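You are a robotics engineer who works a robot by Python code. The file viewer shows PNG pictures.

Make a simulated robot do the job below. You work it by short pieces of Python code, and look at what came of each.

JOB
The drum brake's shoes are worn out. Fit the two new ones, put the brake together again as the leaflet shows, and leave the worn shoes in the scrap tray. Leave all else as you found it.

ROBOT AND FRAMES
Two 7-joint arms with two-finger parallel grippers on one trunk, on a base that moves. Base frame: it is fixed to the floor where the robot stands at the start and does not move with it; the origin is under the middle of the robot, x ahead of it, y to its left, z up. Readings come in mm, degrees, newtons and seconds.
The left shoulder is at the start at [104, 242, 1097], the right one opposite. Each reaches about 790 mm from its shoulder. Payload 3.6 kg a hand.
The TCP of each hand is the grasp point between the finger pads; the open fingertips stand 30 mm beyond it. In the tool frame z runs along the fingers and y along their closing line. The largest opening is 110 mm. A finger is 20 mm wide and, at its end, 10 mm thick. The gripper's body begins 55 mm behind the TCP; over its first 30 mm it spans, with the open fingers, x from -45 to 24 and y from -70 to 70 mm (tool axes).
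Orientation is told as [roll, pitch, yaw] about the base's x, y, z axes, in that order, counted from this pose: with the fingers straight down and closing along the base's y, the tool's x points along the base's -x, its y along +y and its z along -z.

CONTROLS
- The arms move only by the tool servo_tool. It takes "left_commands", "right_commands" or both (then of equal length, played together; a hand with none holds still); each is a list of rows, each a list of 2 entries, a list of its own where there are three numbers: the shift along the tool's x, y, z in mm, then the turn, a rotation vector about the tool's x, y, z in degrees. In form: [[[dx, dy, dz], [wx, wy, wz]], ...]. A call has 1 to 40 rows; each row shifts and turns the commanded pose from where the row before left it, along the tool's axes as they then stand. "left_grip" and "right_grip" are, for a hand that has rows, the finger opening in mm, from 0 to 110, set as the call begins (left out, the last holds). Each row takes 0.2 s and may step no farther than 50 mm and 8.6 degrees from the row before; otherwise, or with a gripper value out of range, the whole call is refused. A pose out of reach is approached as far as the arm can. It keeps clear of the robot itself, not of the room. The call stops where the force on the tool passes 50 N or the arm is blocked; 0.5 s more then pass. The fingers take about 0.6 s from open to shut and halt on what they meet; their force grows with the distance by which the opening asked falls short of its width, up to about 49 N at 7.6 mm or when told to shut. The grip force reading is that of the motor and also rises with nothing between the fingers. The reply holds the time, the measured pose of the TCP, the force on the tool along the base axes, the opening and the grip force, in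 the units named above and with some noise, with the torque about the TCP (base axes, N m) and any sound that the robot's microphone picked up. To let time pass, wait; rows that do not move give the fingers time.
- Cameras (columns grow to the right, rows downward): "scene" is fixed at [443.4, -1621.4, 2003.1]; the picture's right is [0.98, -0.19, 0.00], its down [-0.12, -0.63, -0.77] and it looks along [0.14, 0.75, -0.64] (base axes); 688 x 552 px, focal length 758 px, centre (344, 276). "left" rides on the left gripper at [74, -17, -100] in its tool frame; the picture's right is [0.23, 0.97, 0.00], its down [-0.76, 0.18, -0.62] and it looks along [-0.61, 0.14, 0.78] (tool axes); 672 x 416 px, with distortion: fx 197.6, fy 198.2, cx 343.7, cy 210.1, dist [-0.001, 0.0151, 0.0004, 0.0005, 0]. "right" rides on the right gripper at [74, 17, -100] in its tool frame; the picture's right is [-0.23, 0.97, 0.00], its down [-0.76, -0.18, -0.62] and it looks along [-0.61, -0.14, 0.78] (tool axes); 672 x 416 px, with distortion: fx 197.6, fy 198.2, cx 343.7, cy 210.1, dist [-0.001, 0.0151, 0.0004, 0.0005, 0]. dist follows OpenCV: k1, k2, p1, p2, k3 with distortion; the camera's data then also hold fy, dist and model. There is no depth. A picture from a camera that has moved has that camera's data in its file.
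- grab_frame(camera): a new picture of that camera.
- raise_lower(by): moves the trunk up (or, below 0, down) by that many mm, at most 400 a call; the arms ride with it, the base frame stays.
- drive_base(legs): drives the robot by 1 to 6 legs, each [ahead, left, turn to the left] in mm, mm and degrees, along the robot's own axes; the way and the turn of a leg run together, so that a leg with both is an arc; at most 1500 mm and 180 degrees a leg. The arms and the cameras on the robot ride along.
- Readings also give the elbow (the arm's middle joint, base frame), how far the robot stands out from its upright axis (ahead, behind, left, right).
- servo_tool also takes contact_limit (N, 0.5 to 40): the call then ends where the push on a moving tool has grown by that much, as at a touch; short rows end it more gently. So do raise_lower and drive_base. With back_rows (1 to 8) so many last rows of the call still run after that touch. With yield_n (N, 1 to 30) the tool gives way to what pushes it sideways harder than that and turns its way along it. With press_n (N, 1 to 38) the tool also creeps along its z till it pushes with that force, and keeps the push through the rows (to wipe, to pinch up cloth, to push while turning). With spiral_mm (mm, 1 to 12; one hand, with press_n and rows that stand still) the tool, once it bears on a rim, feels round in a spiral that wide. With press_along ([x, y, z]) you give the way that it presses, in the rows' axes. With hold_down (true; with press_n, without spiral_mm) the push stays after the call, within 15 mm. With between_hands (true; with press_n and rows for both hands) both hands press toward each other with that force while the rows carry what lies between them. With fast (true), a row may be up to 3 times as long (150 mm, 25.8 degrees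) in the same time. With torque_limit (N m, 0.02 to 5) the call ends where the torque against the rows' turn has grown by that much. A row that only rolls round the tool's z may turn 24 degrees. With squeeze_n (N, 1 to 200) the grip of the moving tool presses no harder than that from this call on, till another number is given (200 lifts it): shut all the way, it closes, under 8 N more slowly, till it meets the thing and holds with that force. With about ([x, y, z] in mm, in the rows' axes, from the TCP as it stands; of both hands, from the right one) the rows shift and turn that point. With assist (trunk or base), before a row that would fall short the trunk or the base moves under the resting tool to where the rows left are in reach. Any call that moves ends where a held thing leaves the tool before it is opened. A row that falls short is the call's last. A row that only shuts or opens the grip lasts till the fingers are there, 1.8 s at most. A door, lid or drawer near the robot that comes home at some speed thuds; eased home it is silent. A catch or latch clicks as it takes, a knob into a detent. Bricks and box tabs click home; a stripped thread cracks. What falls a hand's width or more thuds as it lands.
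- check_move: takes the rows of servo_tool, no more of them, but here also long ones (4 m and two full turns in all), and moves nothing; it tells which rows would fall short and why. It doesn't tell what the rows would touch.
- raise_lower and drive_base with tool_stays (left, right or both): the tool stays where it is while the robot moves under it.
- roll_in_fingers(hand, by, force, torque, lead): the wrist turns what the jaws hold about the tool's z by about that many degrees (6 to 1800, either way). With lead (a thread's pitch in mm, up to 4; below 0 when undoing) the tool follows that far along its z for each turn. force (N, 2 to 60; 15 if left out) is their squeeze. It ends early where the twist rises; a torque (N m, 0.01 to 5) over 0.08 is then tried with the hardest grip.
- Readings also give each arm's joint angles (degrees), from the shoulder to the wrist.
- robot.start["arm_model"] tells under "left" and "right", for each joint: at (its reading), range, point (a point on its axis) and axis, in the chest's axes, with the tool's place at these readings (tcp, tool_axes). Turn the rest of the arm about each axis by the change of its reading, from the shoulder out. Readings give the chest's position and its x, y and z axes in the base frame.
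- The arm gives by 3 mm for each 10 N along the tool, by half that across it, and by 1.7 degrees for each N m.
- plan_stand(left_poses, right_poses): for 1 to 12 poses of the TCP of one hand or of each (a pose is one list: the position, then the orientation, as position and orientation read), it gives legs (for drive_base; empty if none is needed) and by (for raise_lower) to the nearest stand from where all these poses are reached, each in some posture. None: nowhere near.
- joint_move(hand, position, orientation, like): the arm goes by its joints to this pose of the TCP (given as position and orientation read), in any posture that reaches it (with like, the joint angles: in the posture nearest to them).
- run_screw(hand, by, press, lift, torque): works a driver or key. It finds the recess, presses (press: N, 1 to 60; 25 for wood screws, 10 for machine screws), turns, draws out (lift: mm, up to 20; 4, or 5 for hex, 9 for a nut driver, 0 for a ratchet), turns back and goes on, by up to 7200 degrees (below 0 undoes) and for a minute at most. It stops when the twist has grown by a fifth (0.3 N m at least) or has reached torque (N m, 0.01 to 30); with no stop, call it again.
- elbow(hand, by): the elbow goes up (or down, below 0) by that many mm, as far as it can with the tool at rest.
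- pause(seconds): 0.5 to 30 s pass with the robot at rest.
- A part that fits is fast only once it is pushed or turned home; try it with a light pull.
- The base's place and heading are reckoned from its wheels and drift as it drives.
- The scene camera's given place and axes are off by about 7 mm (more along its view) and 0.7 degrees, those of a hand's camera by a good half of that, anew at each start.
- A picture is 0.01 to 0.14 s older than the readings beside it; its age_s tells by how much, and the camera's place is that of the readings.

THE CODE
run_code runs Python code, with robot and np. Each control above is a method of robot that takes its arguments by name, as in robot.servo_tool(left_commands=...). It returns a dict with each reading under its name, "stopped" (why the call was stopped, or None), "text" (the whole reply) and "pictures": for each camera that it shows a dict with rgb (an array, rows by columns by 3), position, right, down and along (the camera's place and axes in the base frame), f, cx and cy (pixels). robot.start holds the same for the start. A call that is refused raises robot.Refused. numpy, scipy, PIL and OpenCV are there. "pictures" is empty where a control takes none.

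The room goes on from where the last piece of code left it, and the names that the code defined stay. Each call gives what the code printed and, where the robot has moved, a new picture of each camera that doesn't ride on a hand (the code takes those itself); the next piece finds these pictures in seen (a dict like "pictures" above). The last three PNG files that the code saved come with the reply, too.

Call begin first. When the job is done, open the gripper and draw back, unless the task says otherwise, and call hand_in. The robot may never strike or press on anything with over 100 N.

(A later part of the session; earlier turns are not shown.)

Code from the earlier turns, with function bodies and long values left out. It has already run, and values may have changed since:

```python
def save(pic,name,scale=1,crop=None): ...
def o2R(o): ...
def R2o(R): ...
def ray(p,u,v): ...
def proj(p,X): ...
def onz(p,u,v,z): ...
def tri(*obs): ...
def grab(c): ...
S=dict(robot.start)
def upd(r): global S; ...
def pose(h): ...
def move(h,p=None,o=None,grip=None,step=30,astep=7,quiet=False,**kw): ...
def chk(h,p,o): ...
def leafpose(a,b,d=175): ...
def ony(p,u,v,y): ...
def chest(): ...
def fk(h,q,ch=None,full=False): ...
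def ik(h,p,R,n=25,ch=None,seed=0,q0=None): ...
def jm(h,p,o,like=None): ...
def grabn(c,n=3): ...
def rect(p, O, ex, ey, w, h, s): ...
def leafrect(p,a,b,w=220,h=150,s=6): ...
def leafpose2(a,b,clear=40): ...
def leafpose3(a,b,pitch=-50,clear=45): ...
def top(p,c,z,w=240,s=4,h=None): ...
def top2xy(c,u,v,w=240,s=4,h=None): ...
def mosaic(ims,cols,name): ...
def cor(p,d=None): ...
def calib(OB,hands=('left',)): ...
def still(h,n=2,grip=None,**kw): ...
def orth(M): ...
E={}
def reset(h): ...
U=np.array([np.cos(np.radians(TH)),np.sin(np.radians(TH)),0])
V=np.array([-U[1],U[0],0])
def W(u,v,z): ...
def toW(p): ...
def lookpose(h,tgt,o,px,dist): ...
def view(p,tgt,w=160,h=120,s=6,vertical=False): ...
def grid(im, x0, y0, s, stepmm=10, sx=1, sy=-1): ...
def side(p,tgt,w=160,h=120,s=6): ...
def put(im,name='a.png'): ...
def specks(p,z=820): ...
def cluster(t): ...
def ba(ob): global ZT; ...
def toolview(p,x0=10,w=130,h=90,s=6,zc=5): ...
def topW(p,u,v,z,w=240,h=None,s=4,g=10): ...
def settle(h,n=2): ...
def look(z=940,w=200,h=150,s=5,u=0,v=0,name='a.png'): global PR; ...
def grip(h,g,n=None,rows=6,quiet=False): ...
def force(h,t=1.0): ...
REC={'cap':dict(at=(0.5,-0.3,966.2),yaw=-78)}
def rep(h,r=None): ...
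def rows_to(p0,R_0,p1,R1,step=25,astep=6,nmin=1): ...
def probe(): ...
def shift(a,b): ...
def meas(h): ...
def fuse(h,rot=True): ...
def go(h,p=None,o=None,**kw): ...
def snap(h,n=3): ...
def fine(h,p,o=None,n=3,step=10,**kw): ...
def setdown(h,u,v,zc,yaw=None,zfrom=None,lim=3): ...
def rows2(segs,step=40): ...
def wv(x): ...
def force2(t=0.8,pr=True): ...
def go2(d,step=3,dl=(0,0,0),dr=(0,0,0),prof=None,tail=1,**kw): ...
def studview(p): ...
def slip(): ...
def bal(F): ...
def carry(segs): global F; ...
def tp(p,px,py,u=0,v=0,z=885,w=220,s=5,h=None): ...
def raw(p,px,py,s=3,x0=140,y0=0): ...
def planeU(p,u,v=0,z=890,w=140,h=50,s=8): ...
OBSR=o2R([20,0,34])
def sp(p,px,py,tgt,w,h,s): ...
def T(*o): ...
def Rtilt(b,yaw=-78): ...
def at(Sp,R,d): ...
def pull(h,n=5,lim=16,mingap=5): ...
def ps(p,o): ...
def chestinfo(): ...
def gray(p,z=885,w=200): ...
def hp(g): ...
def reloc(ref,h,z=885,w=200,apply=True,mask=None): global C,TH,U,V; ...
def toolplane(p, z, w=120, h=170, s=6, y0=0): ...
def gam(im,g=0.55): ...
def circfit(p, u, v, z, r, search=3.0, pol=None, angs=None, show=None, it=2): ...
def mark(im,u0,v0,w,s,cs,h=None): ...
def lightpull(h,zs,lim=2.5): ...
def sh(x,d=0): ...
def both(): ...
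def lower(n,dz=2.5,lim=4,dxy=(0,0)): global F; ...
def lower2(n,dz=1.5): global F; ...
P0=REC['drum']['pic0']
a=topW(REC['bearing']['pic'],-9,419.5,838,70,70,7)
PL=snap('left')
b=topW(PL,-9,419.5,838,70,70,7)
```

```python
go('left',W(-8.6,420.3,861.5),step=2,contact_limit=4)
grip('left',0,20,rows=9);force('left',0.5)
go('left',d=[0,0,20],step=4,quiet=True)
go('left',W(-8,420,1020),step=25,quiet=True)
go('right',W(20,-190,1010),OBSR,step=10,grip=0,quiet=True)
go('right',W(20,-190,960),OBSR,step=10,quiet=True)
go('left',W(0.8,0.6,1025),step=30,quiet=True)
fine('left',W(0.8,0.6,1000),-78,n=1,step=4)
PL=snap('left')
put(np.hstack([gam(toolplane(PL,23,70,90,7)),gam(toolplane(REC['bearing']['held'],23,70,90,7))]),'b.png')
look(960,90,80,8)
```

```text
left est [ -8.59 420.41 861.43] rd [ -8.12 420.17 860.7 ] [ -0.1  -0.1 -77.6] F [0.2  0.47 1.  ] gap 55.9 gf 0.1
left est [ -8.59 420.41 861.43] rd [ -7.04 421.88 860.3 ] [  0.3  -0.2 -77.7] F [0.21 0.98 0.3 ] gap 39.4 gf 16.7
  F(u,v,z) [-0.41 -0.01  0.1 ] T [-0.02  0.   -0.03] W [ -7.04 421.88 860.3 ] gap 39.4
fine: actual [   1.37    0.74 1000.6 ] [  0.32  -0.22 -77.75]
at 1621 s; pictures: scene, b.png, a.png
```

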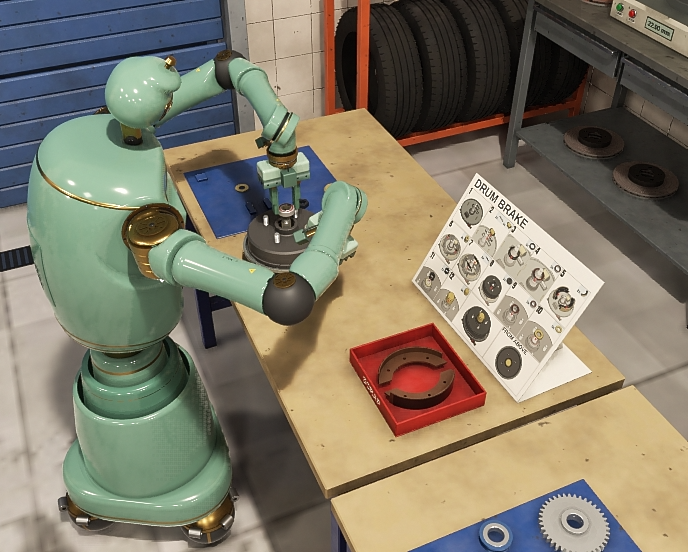

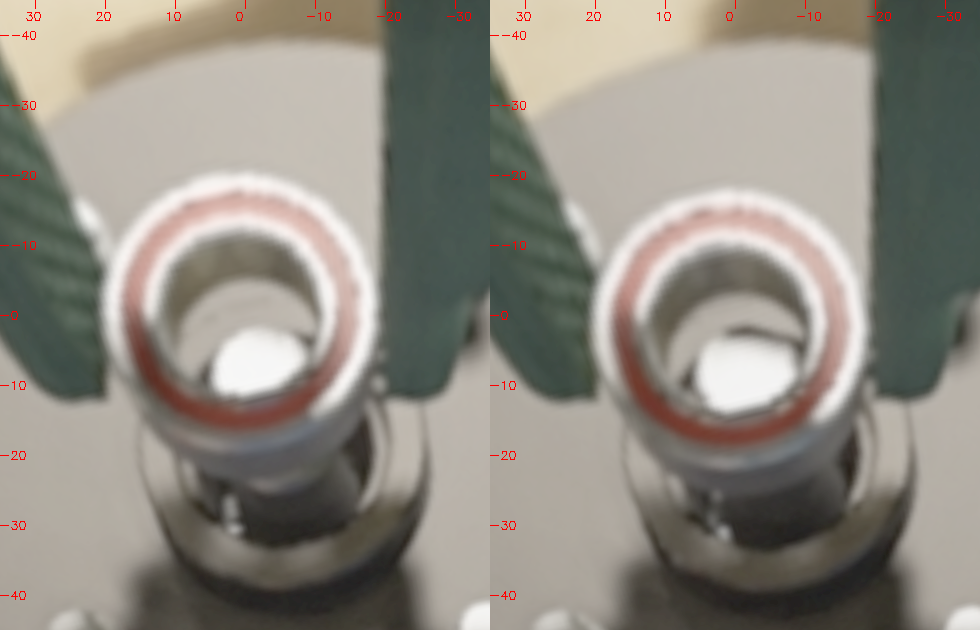

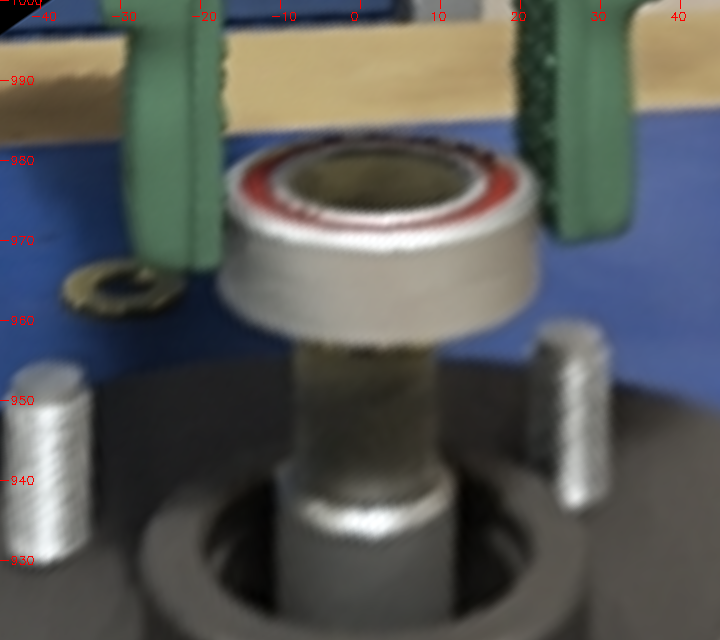

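```python
def slide(h,z1,dz=2.0,lim=5,k=0.12,step=0.8):
    while True:
        u,v,z=toW(E[h]['p'])
        if z<=z1+0.05: return True
        f=wv(S[h+'_ft_force']) if False else FF[0]
        c=np.clip(f[:2]*k,-0.7,0.7)*(np.abs(f[:2])>1.2)
        r=go(h,W(u+c[0],v+c[1],max(z1,z-dz)),step=step,dofuse=False,quiet=True,tail=1)
        r2=upd(robot.pause(seconds=0.5));f=wv(r2.get(h+'_mean force',r2[h+'_ft_force']));FF[0]=f
        ex=[l for l in (r['text']+'\n'+r2['text']).split('\n') if 'heard' in l]
        print(toW(E[h]['p']),toW(r2[h+'_position']),f,ex)
        if r['stopped'] or f[2]>lim or np.hypot(*f[:2])>10: print('HALT');return False
FF=[np.zeros(3)]
fine('left',W(0.3,2.1,999),-78,n=1,step=2)
look(960,90,80,8,name='b.png')
go('left',W(0.3,2.1,982),step=1.5,contact_limit=3)
look(950,90,80,8)
```

```text
fine: actual [  0.3    1.5  998.55] [  0.28  -0.29 -77.68]
left est [  0.34   2.03 982.04] rd [  1.81   1.76 982.5 ] [  0.3  -0.2 -77.7] F [ 0.04  0.2  -1.1 ] gap 39.4 gf 17.0
at 1626 s; pictures: scene, b.png, a.png
```

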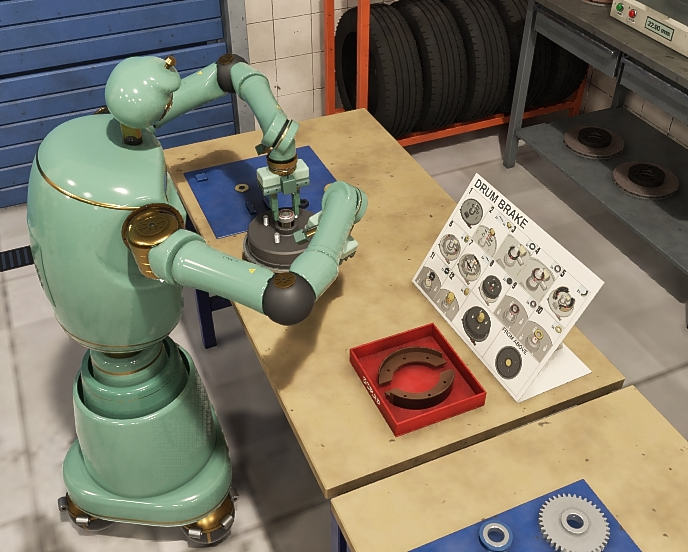

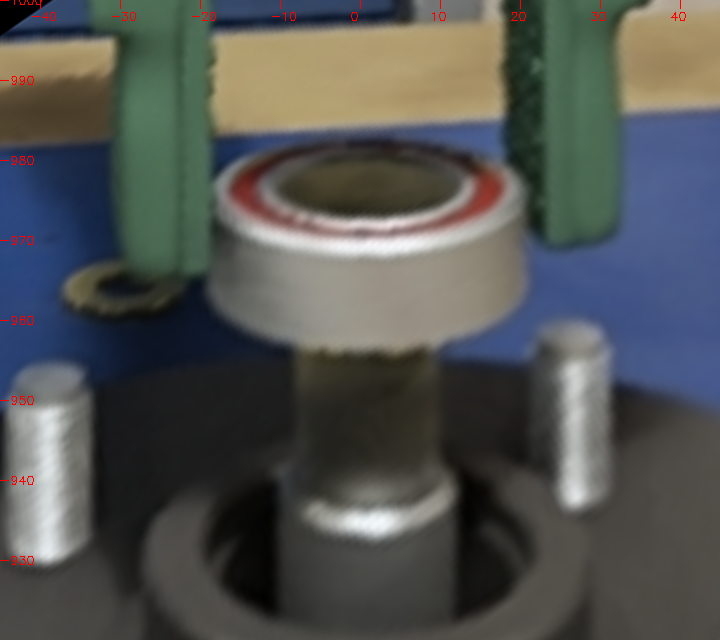

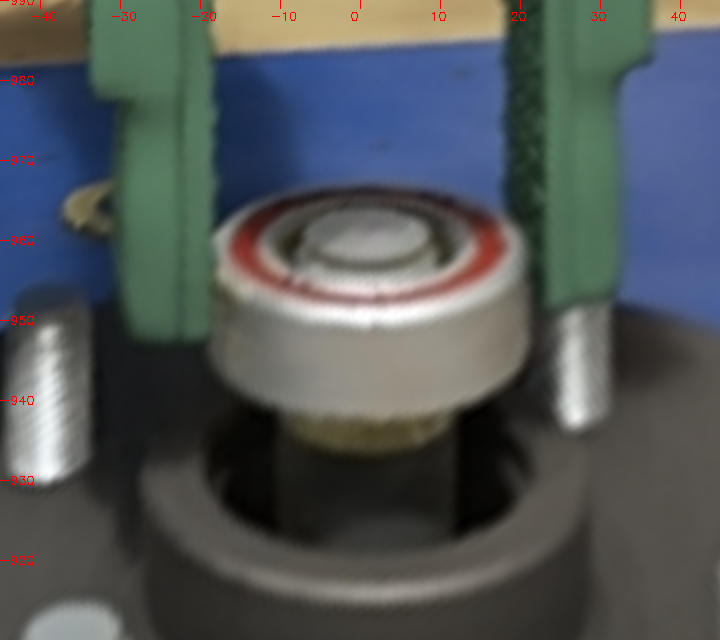

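```python
ok=slide('left',960,dz=2.0,lim=4)
look(945,90,80,8)
```

```text
[  0.34   2.03 980.04] [  0.38   0.84 980.9 ] [-0.43  0.09 -1.12] []
[  0.34   2.03 978.04] [  1.29   1.26 978.7 ] [-0.08 -0.02 -0.54] []
[  0.34   2.03 976.04] [  1.77   2.08 976.8 ] [-0.28  0.09 -0.66] []
[  0.34   2.03 974.04] [  1.51   1.83 973.2 ] [ 0.26 -0.21 -0.82] []
[  0.34   2.03 972.04] [  1.11   2.32 971.7 ] [ 0.24 -0.02 -0.69] []
[  0.34   2.03 970.04] [  0.72   1.48 970.2 ] [-0.32  0.01 -0.97] []
[  0.34   2.03 968.04] [ -0.03   0.82 967.2 ] [-1.76  0.7  -0.14] []
[  0.13   2.03 966.04] [  0.9    1.34 966.3 ] [ 1.01 -1.59  1.58] []
[  0.13   1.84 964.04] [ -0.46   1.22 965.  ] [ 1.21 -2.7   6.12] []
HALT
at 1638 s; pictures: scene, a.png
```

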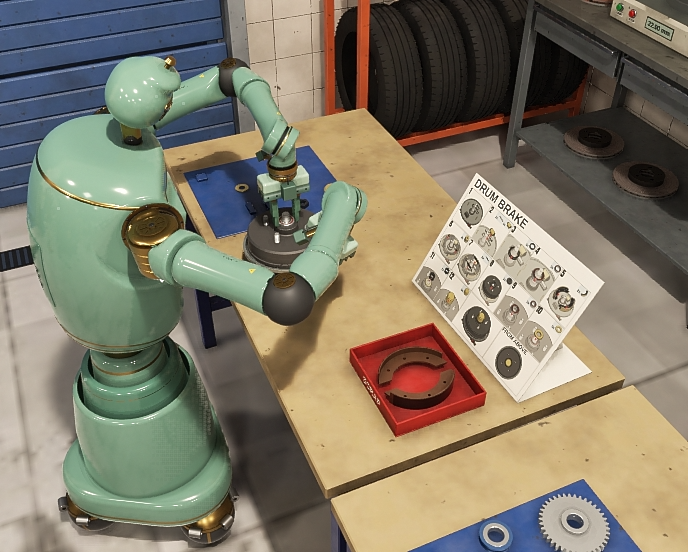

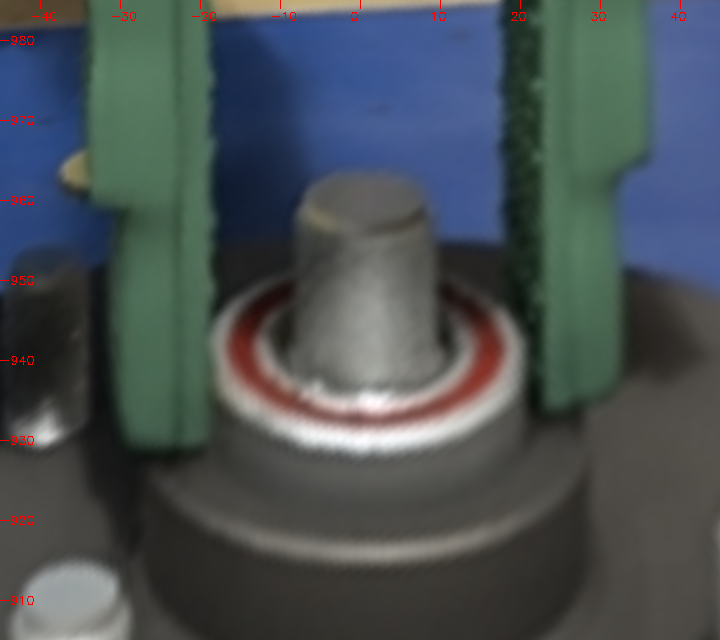

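```python
go('left',d=-0.6*V+0.2*U,step=0.5,dofuse=False,quiet=True);FF[0]=force('left',0.5)
print(toW(meas('left')[0]))
ok=slide('left',961,dz=1.0,lim=7,step=0.5)
print(toW(meas('left')[0]))
look(945,90,80,8)
```

```text
F(u,v,z) [-1.49  0.21  4.5 ] T [-0.04  0.04  0.03] W [ -0.38   1.1  964.9 ] gap 39.4
[ -0.09   1.45 964.89]
[  0.15   1.24 963.04] [  0.96   1.64 963.9 ] [ 1.12 -0.55  4.24] []
[  0.15   1.24 962.04] [ -0.12   1.35 963.8 ] [0.36 1.99 4.9 ] []
[  0.15   1.48 961.04] [ -0.02   1.33 963.8 ] [-0.81  0.63  6.55] []
[ -0.05   1.42 962.99]
at 1644 s; pictures: scene, a.png
```

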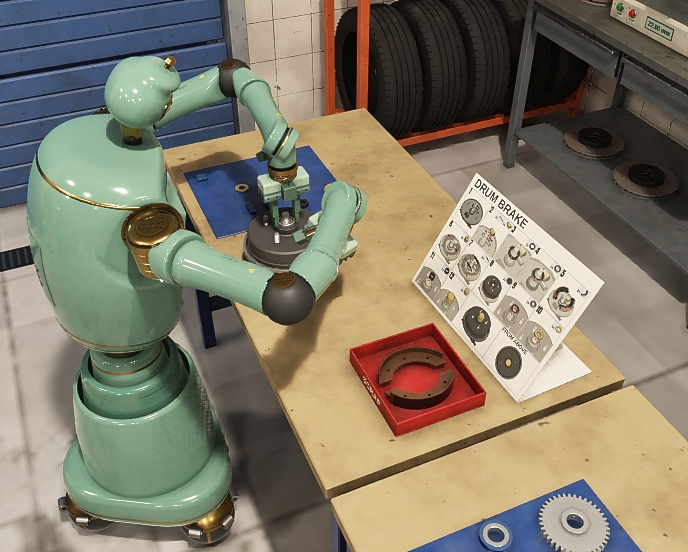

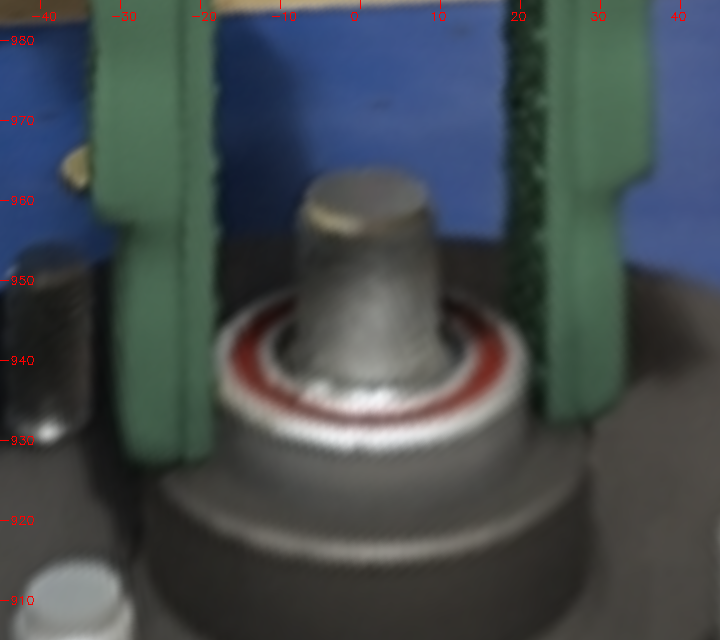

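```python
go('left',d=[0,0,1.5],step=0.6,dofuse=False,quiet=True)
grip('left',56)
go('left',W(0.4,0.65,985),step=4,quiet=True);reset('left')
fine('left',W(0.4,0.65,996.4),-78,n=1,step=4)
PL=snap('left')
put(np.hstack([gam(topW(PL,0,10,935,70,80,7)),gam(topW(REC['washer']['held'],0,10,935,70,80,7))]),'b.png')
look(945,90,80,8)
```

```text
left est [  0.15   1.48 962.54] rd [  1.8    1.25 963.3 ] [  0.2  -0.3 -77.8] F [-0.01  0.41 -0.4 ] gap 56.3 gf 0.1
fine: actual [  0.76   0.4  996.79] [ -0.28  -0.01 -78.18]
at 1651 s; pictures: scene, b.png, a.png
```

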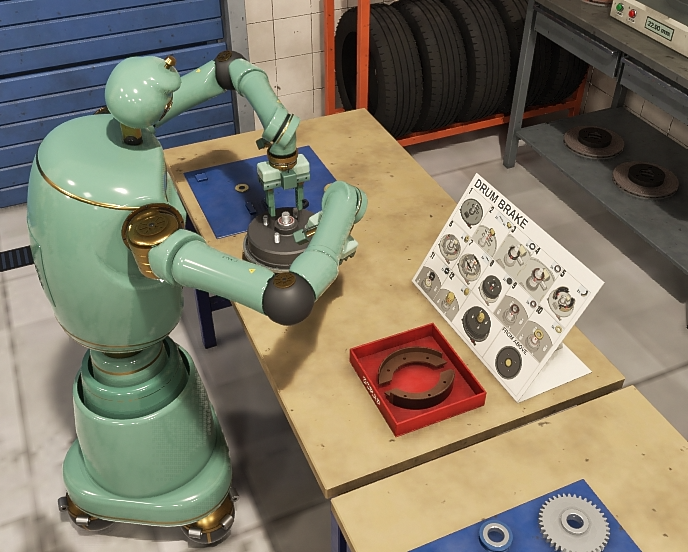

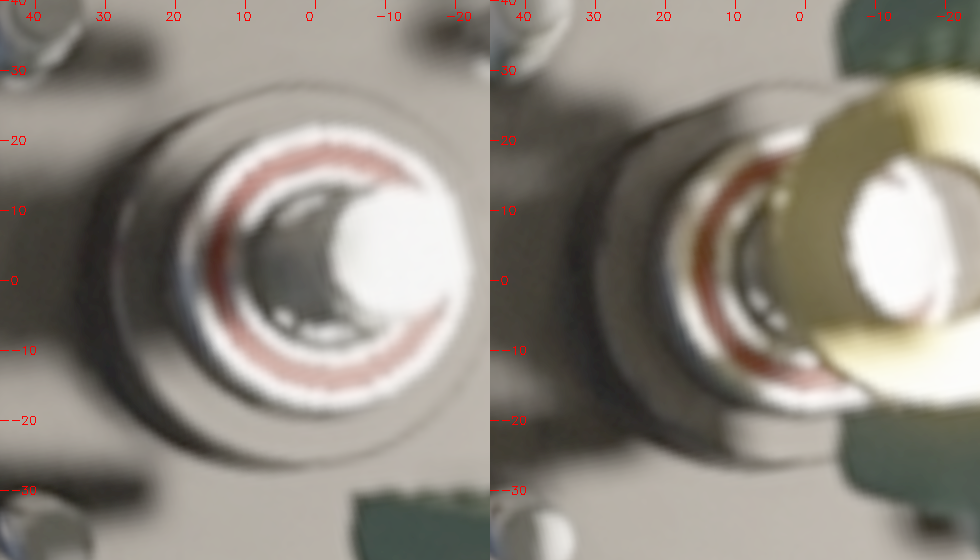

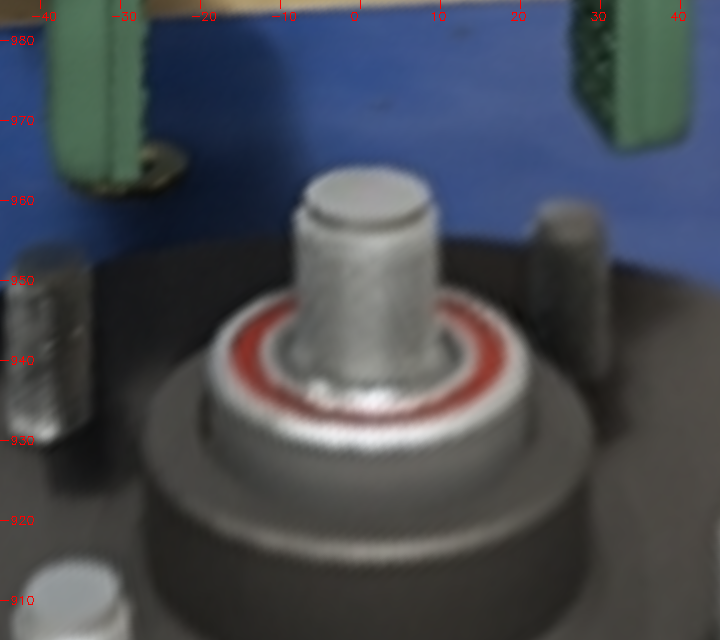

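```python
go('left',W(0.4,0.65,1020),step=12,quiet=True)
go('left',W(-10,343.5,1010),step=35,grip=52,quiet=True)
fine('left',W(-10,343.5,900),-78,n=1,step=20)
fine('left',W(-10,343.5,868),-78,n=1,step=5)
PL=snap('left');put(np.hstack([topW(PL,-10,343.5,829,70,70,7),topW(REC['washer']['pic'],-10,343.5,829,70,70,7)]),'a.png')
```

```text
fine: actual [ -9.81 344.24 900.65] [ -0.01   0.09 -78.17]
fine: actual [ -8.67 342.75 868.71] [  0.02   0.05 -78.23]
at 1661 s; pictures: scene, a.png
```

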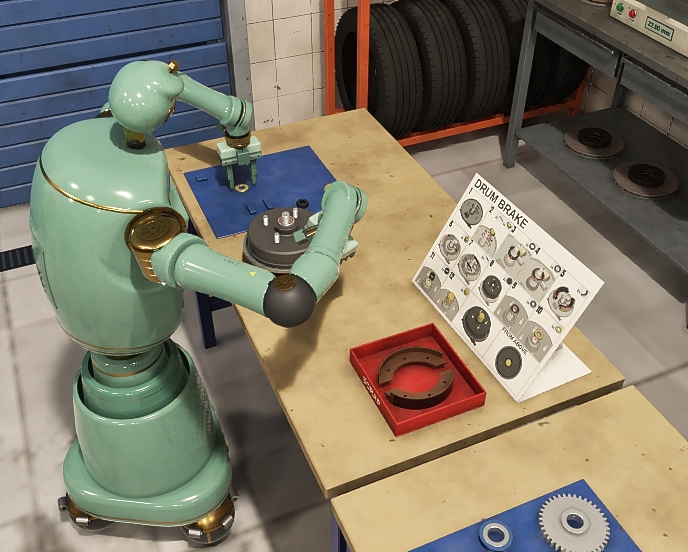

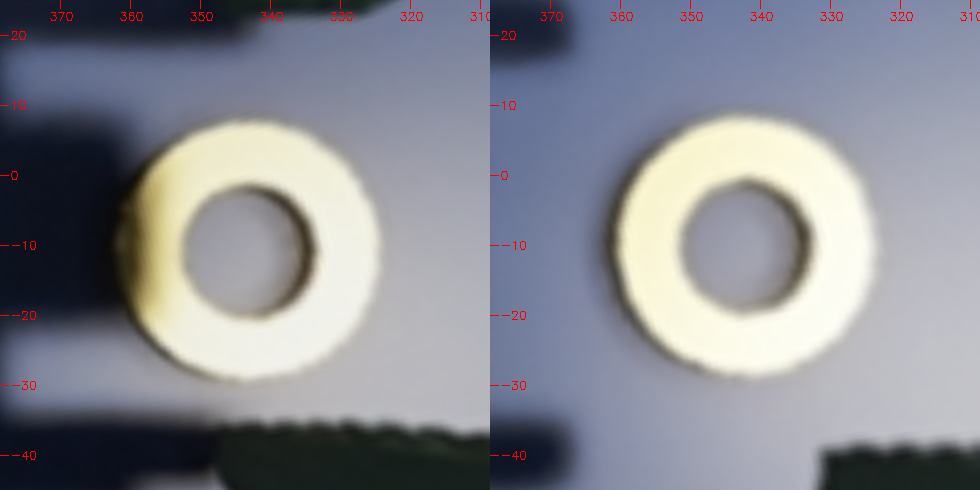

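```python
go('left',W(-11.2,342.8,860),step=2,contact_limit=3,quiet=True)
r=go('left',W(-11.2,342.8,852),step=0.6,contact_limit=2.5);print(toW(meas('left')[0]))
go('left',d=[0,0,1.0],step=0.5,dofuse=False);force('left',0.5);print(toW(meas('left')[0]))
grip('left',0,15,rows=9);force('left',0.5)
go('left',d=[0,0,15],step=3,quiet=True)
PL=snap('left')
put(np.hstack([gam(toolplane(PL,26,70,70,7)),gam(toolplane(REC['washer']['held'],26,70,70,7))]),'b.png')
```

```text
left est [-11.21 342.77 855.42] rd [ -9.87 343.15 854.6 ] [  0.1   0.  -78.2] F [-0.54 -0.6   1.7 ] gap 52.6 gf 0.1
   | stopped in row 10 (left hand): the force on the tool changed by as much as was asked; the commanded pose now lies on the row's line, as far along as the tool got
[-11.02 343.62 855.43]
left est [-11.21 342.77 856.42] rd [-10.58 344.12 854.8 ] [  0.1   0.1 -78.2] F [-0.22 -0.57 -1.  ] gap 52.6 gf 0.0
  F(u,v,z) [0.22 0.57 1.2 ] T [-0.01 -0.02  0.04] W [-10.61 344.02 854.8 ] gap 52.6
[-10.88 343.97 855.89]
left est [-11.21 342.77 856.42] rd [-10.49 344.1  854.6 ] [ -0.3   0.  -78.2] F [-0.44 -0.62  0.1 ] gap 36.2 gf 13.7
  F(u,v,z) [ 0.2   0.47 -0.7 ] T [-0.03 -0.01  0.02] W [-10.49 344.1  854.6 ] gap 36.2
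at 1671 s; pictures: scene, b.png
```

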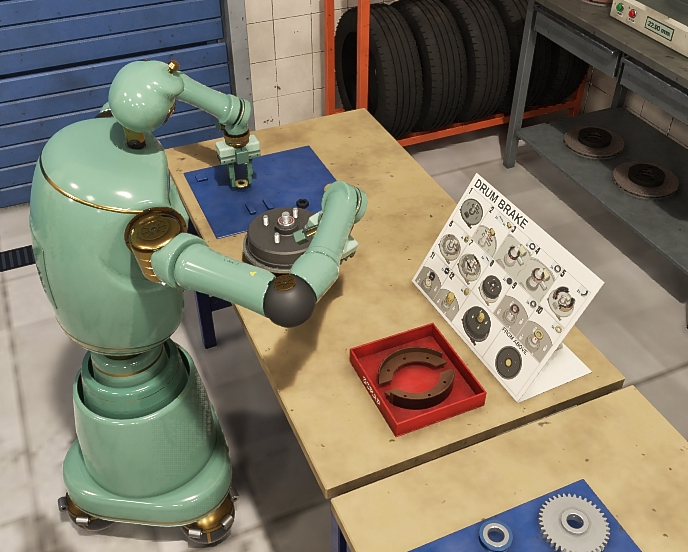

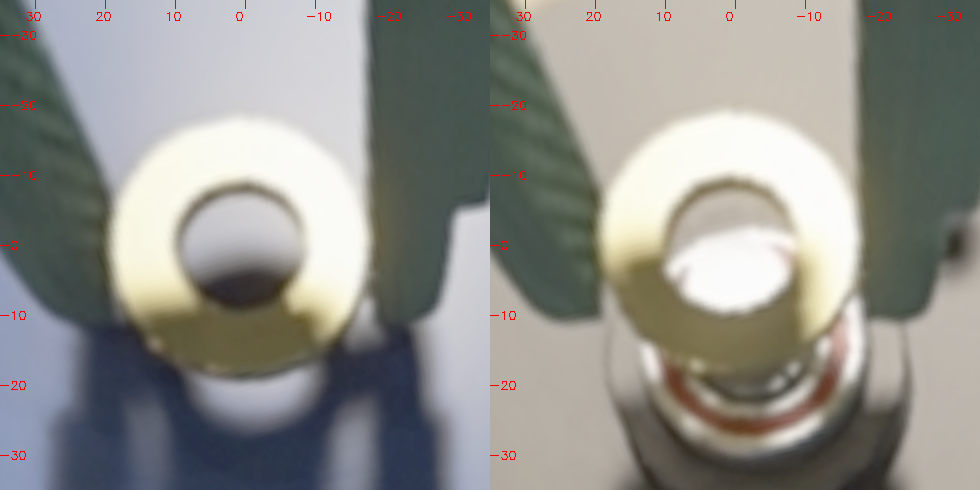

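```python
go('left',W(-10,343,1020),step=25,quiet=True)
go('left',W(0.6,0.6,1022),step=30,quiet=True)
fine('left',W(0.5,0.6,994),-78,n=2,step=4)
PL=snap('left')
put(np.hstack([gam(toolplane(PL,26,70,70,7)),gam(toolplane(REC['washer']['held'],26,70,70,7))]),'b.png')
look(958,70,60,10)
```

```text
fine: actual [ -0.18   0.82 993.35] [ -0.15   0.06 -78.22]
at 1681 s; pictures: scene, b.png, a.png
```

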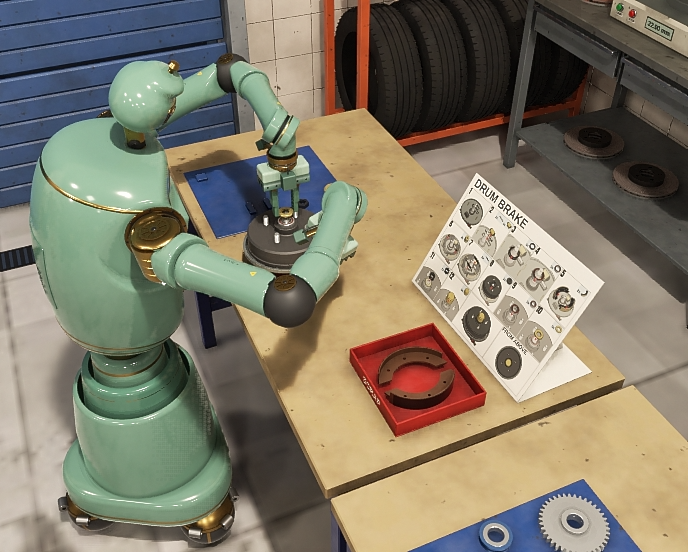

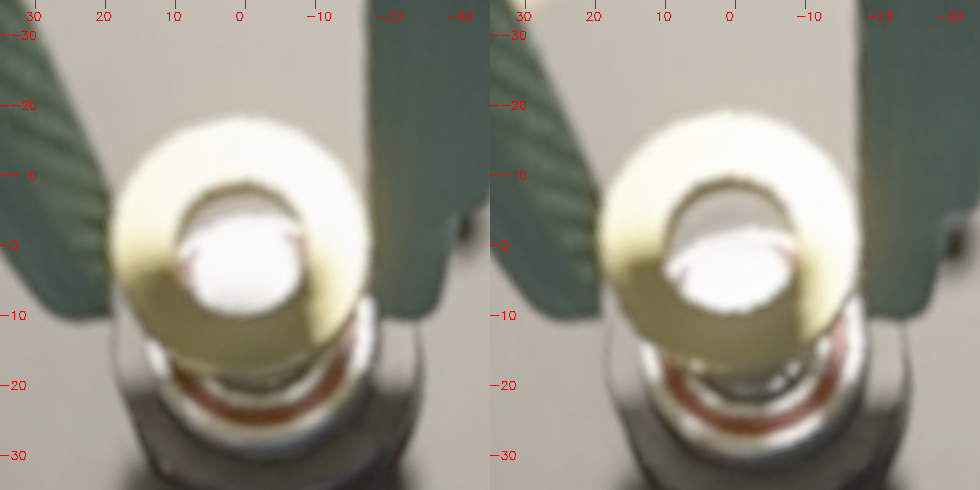

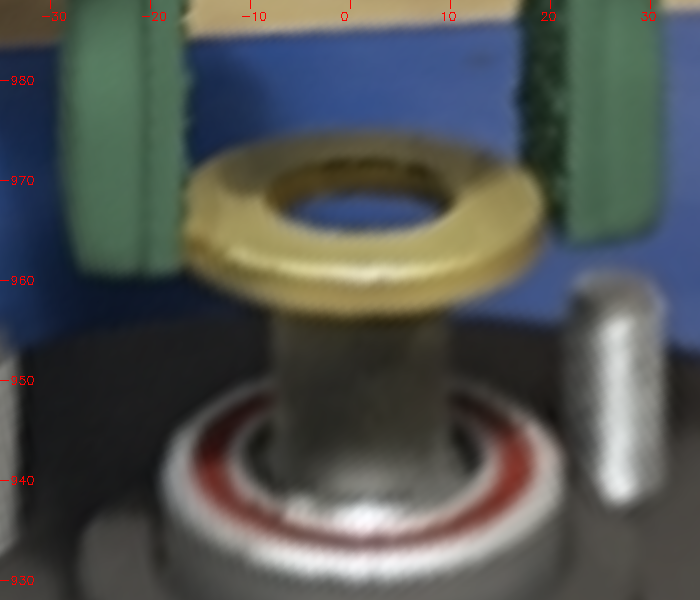

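```python
FF[0]=np.zeros(3)
ok=slide('left',985,dz=1.2,lim=2,step=0.6)
if ok: ok=slide('left',969,dz=2.0,lim=2.5,step=0.8)
look(950,70,60,10)
```

```text
[  0.31   0.66 992.62] [  0.05   0.71 992.8 ] [-0.39 -0.14  0.03] []
[  0.31   0.66 991.42] [ -0.03   0.82 990.8 ] [-0.44 -0.34 -0.07] []
[  0.31   0.66 990.22] [  0.4   -1.01 990.9 ] [-0.07  0.    0.3 ] []
[  0.31   0.66 989.02] [  0.05   0.71 990.2 ] [ 0.21 -0.14 -0.16] []
[  0.31   0.66 987.82] [  1.06  -0.33 988.3 ] [ 0.13  0.24 -0.23] []
[  0.31   0.66 986.62] [  1.98   0.19 986.  ] [-0.22  1.08 -0.08] []
[  0.31   0.66 985.42] [  0.78  -0.68 985.9 ] [-0.31  0.18 -0.21] []
[  0.31   0.66 985.  ] [  1.15   1.08 983.8 ] [-0.03  0.2   0.1 ] []
[  0.31   0.66 983.  ] [  0.05   1.22 983.3 ] [-0.08  0.05  0.05] []
[  0.31   0.66 981.  ] [  0.43   1.54 981.2 ] [0.32 0.18 0.02] []
[  0.31   0.66 979.  ] [  2.47  -0.42 978.9 ] [-0.49  0.49 -0.27] []
[  0.31   0.66 977.  ] [  1.84   0.02 976.4 ] [-0.09  0.14  0.05] []
[  0.31   0.66 975.  ] [  0.19   1.39 974.3 ] [ 0.06 -0.1  -0.33] []
[  0.31   0.66 973.  ] [  0.85   0.64 972.5 ] [-1.34  1.49 -0.68] []
[  0.15   0.84 971.  ] [  1.64  -0.45 971.3 ] [ 0.54 -0.82  3.91] []
HALT
at 1703 s; pictures: scene, a.png
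```

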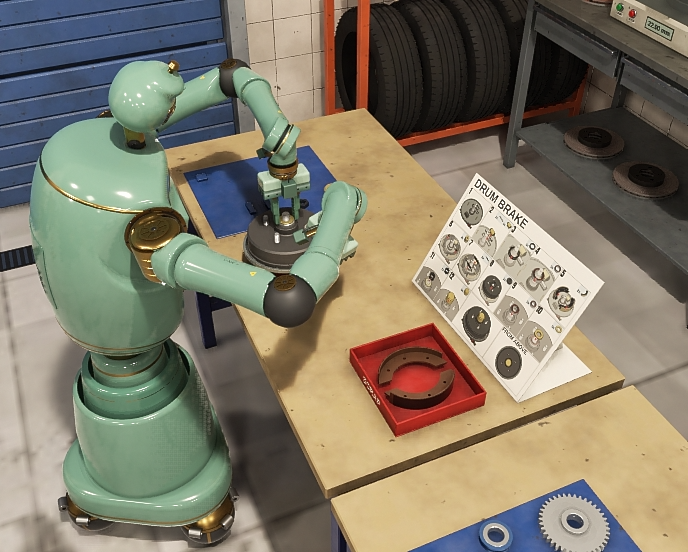

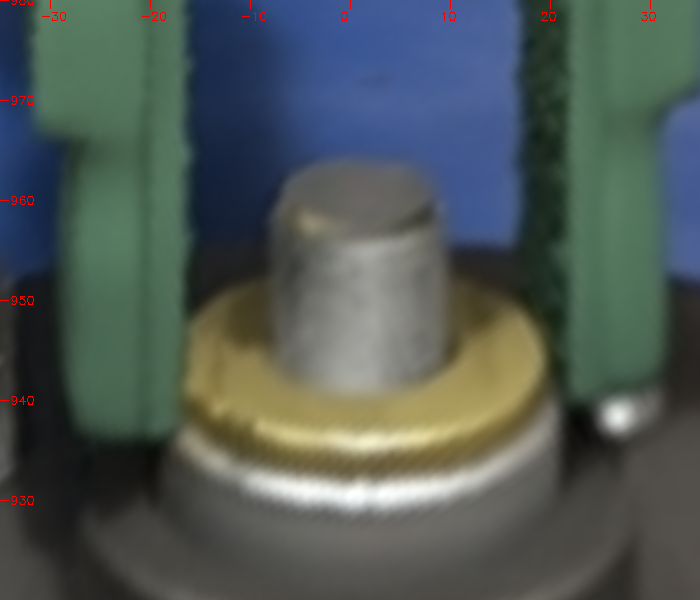

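```python
go('left',d=[0,0,0.7],step=0.5,dofuse=False,quiet=True)
grip('left',50)
go('left',W(0.4,0.65,995),step=4,quiet=True);reset('left')
look(950,70,60,10,name='b.png')
go('left',W(0.4,0.65,1020),step=12,quiet=True)
go('left',W(114.5,199.5,1010),step=35,grip=50,quiet=True)
fine('left',W(114.5,199.5,900),-78,n=1,step=20)
fine('left',W(114.5,199.5,878),-78,n=1,step=5)
PL=snap('left');put(np.hstack([gam(topW(PL,114.5,199.5,837,70,70,7)),gam(topW(REC['nut']['pic'],114.5,199.5,837,70,70,7))]),'a.png')
```

```text
left est [  0.15   0.84 971.7 ] rd [  1.78  -0.28 970.8 ] [ -0.3  -0.1 -78.1] F [ 1.06 -0.33  0.1 ] gap 50.3 gf 0.0
fine: actual [115.23 199.64 900.52] [ -0.15  -0.03 -78.15]
fine: actual [113.95 200.78 877.63] [ -0.21   0.04 -78.18]
at 1715 s; pictures: scene, b.png, a.png
```

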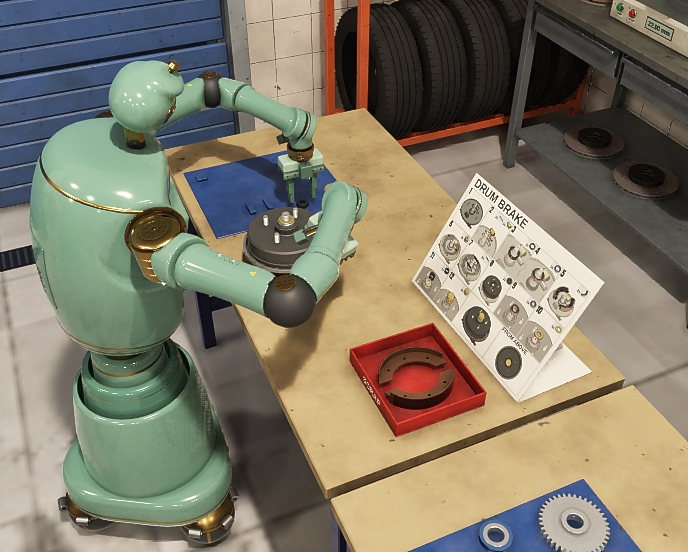

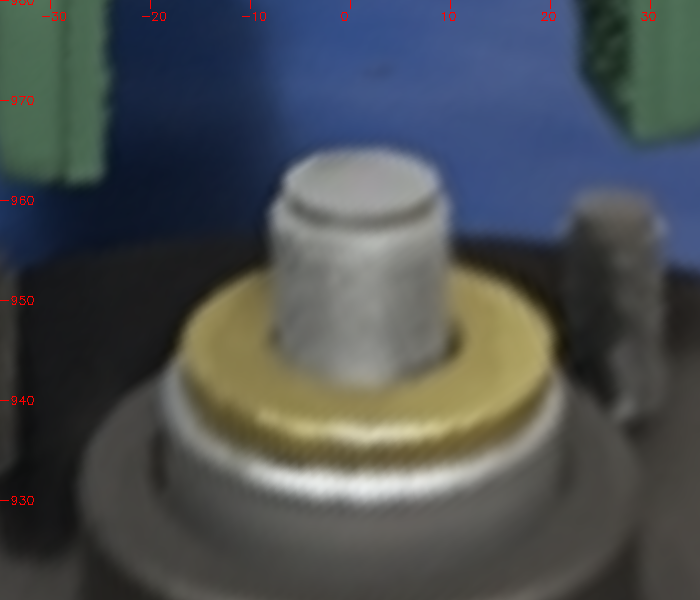

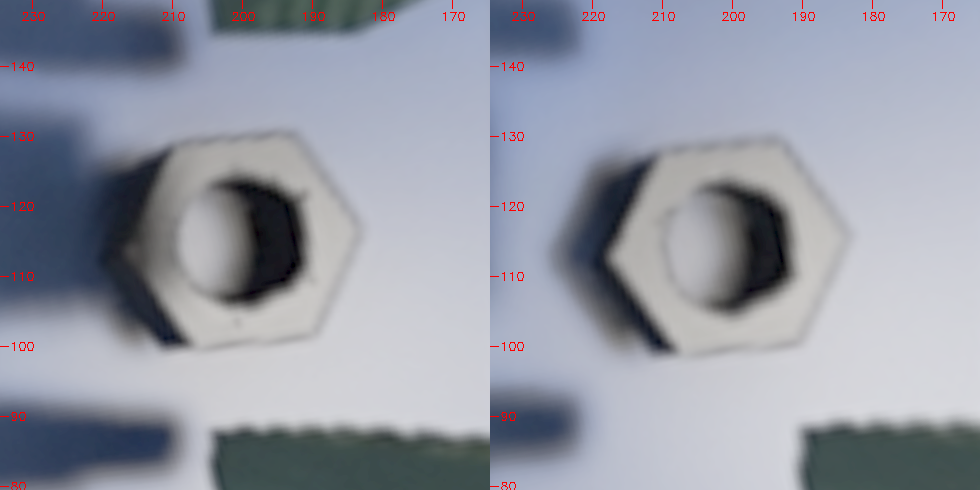

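```python
go('left',W(114.3,200.2,878),-42,astep=6,quiet=True)
fine('left',W(114.3,200.2,872),-42,n=1,step=3)
go('left',W(114.3,200.2,857.5),step=2,contact_limit=4)
PL=snap('left');a=gam(toolplane(PL,20.5,60,60,8))
grip('left',0,25,rows=9);force('left',0.5)
go('left',d=[0,0,15],step=3,quiet=True)
PL=snap('left');b=gam(toolplane(PL,20.5,60,60,8))
put(np.hstack([a,b]),'a.png');rep('left')
```

```text
fine: actual [114.4  199.46 871.87] [  0.09  -0.03 -41.84]
left est [114.12 200.08 857.63] rd [113.62 198.82 858.9 ] [  0.1   0.  -41.8] F [-0.19 -0.88 -0.4 ] gap 50.3 gf 0.1
left est [114.12 200.08 857.63] rd [113.77 198.58 858.8 ] [  0.    0.1 -41.8] F [-0.31 -0.04 -0.3 ] gap 29.0 gf 24.0
  F(u,v,z) [ 0.5  -1.03 -0.1 ] T [ 0.03 -0.01 -0.01] W [113.77 198.58 858.8 ] gap 29.0
left est [114.16 200.14 872.64] rd [115.54 200.15 872.8 ] [  0.    0.1 -41.8] F [ 0.57 -0.22 -0.5 ] gap 29.0 gf 24.1
at 1726 s; pictures: scene, a.png
```

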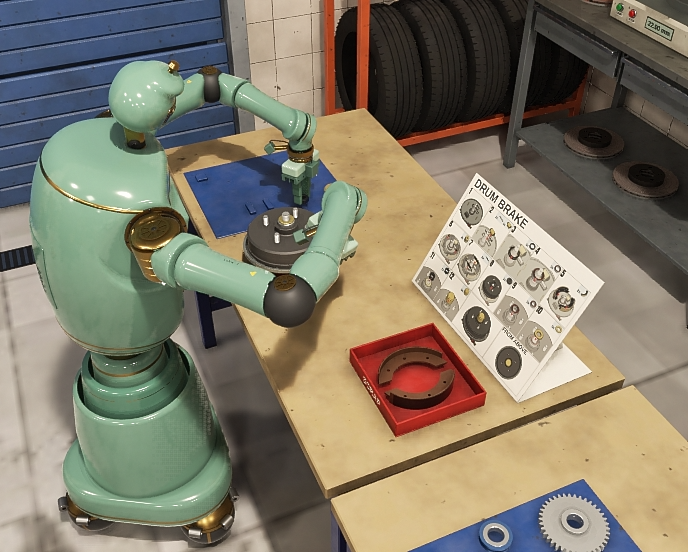

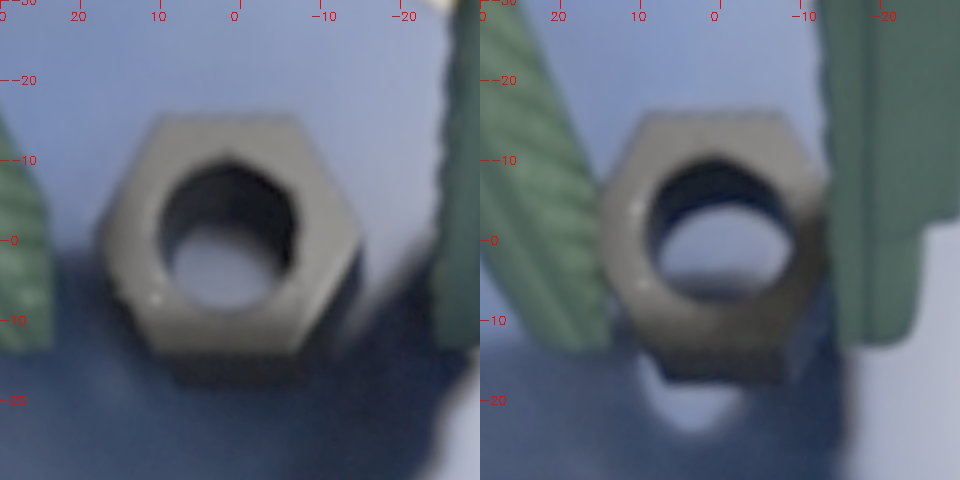

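```python
AX=np.array([0.6,0.6]);OFF=np.array([-0.9,0,0])
def onax(z,yaw): return W(AX[0],AX[1],z)-o2R([0,0,yaw])@OFF
go('left',W(114,200,1020),step=25,quiet=True)
go('left',W(0.6,0.6,1025),step=30,quiet=True)
go('left',onax(1015,-78),-78,astep=7,quiet=True)
fine('left',onax(997,-78),-78,n=2,step=4)
PL=snap('left');put(gam(toolplane(PL,20.5,60,70,8)),'b.png')
look(962,70,60,10)
```

```text
fine: actual [ -0.06   1.27 996.86] [  0.05   0.04 -78.03]
at 1736 s; pictures: scene, b.png, a.png
```

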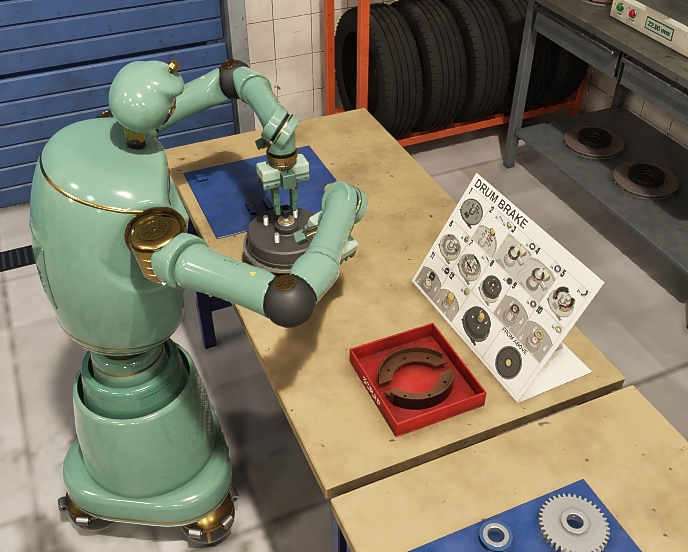

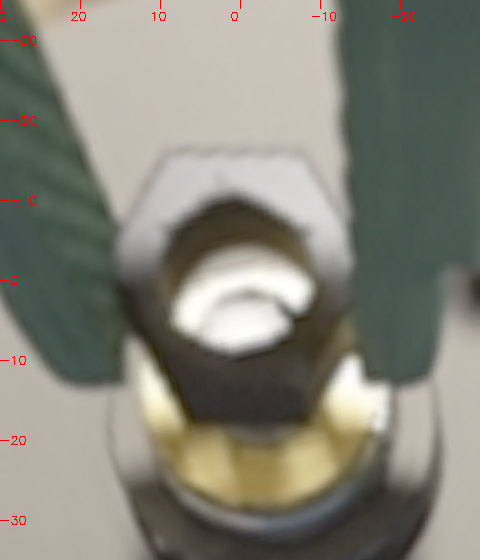

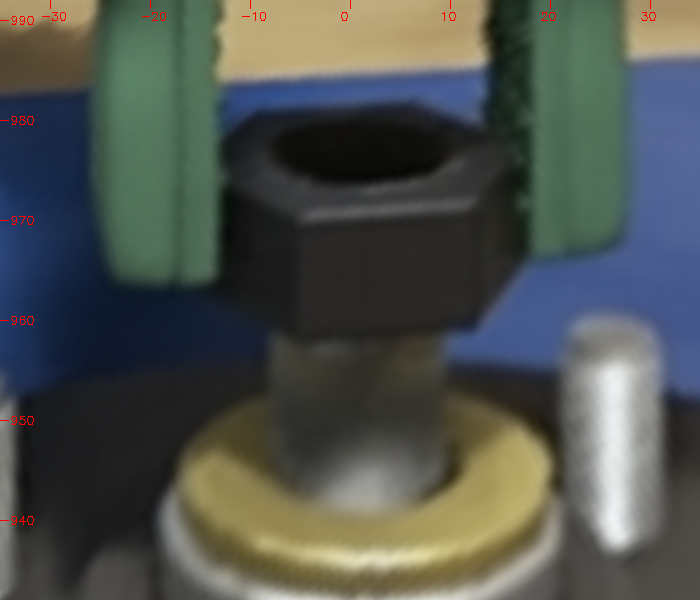

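```python
FF[0]=np.zeros(3)
ok=slide('left',980,dz=1.3,lim=2.5,step=0.65)
print(toW(meas('left')[0]))
look(955,70,60,10)
```

```text
[  0.46   1.45 995.67] [  1.5    0.81 995.6 ] [ 0.31 -0.07 -0.59] []
[  0.46   1.45 994.37] [  1.82   2.78 993.1 ] [-0.37  0.07 -0.13] []
[  0.46   1.45 993.07] [  1.13   2.93 991.  ] [-0.24 -0.03 -0.21] []
[  0.46   1.45 991.77] [  1.3    2.28 991.  ] [-0.   -0.07 -0.13] []
[  0.46   1.45 990.47] [  0.75   3.52 990.4 ] [-0.5  -0.16 -0.54] []
[  0.46   1.45 989.17] [  1.12   3.34 989.8 ] [-0.77  0.36 -0.01] []
[  0.46   1.45 987.87] [  1.04   2.03 986.2 ] [-0.52  1.53 -0.33] []
[  0.46   1.64 986.57] [  0.93   1.95 986.2 ] [-0.11  2.25 -0.95] []
[  0.46   1.91 985.27] [ -0.52   0.93 985.8 ] [ 0.22  0.06 -0.28] []
[  0.46   1.91 983.97] [  1.16   2.1  984.1 ] [-1.06  0.36  0.28] []
[  0.46   1.91 982.67] [  1.16   2.1  984.1 ] [-1.81  1.08  3.59] []
HALT
[  0.02   2.52 984.4 ]
at 1750 s; pictures: scene, a.png
```

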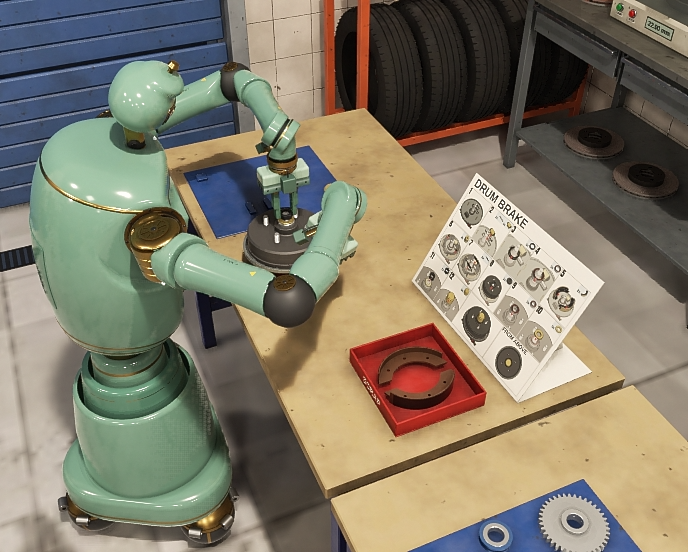

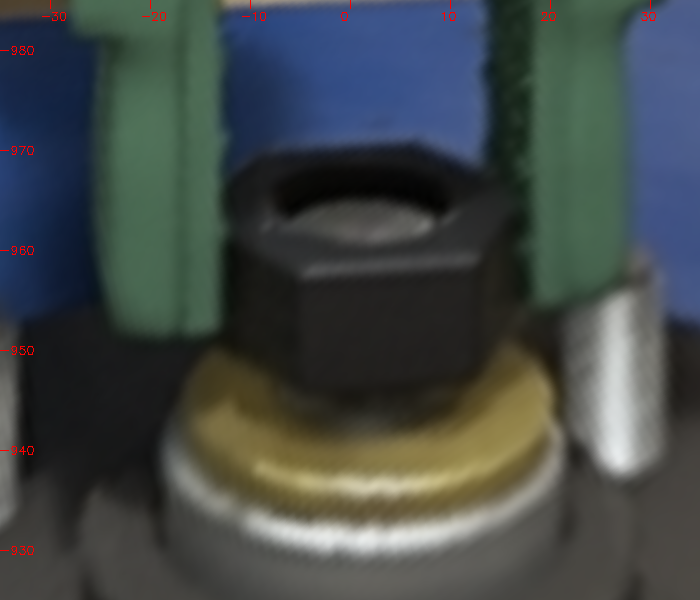

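```python
AX=np.array([0.4,0.9]);OFF=np.array([-1.1,0,0])
z=982.5;yaw=-78
for i in range(6):
    yaw-=30;z-=0.125
    r=go('left',onax(z,yaw),yaw,astep=5,dofuse=False,quiet=True,torque_limit=0.3)
    f=force('left',0.5)
    ex=[l for l in r['text'].split('\n') if 'heard' in l or 'reach' in l];print(yaw,ex,S['left_joint angles'][6])
    if r['stopped'] or np.hypot(*f[:2])>12:break
    AX+=np.clip(f[:2]*0.08,-0.4,0.4)
look(955,70,60,10)
```

```text
F(u,v,z) [-1.04 -0.09  2.4 ] T [-0.02  0.01 -0.01] W [  2.26   1.97 985.3 ] gap 29.0
-108 [] 13.3
  F(u,v,z) [-0.96  3.17  1.2 ] T [-0.02 -0.04  0.03] W [  2.07   1.09 984.8 ] gap 29.0
-138 [] -10.5
  F(u,v,z) [ 0.31 -3.34  1.7 ] T [-0.06 -0.03 -0.04] W [  2.26   0.54 984.7 ] gap 29.0
-168 [] -33.5
  F(u,v,z) [-1.79 -3.61  1.5 ] T [ 0.02 -0.06  0.03] W [  2.62  -0.66 983.9 ] gap 29.0
-198 [] -64.4
  F(u,v,z) [ 0.99 -4.5   0.9 ] T [ 0.06 -0.02  0.01] W [  2.74   0.85 984.2 ] gap 29.0
-228 [] -92.9
  F(u,v,z) [ 0.7  -3.93  1.5 ] T [-0.06 -0.02  0.07] W [  0.18  -1.06 983.2 ] gap 29.0
-258 [] -123.8
at 1763 s; pictures: scene, a.png
```

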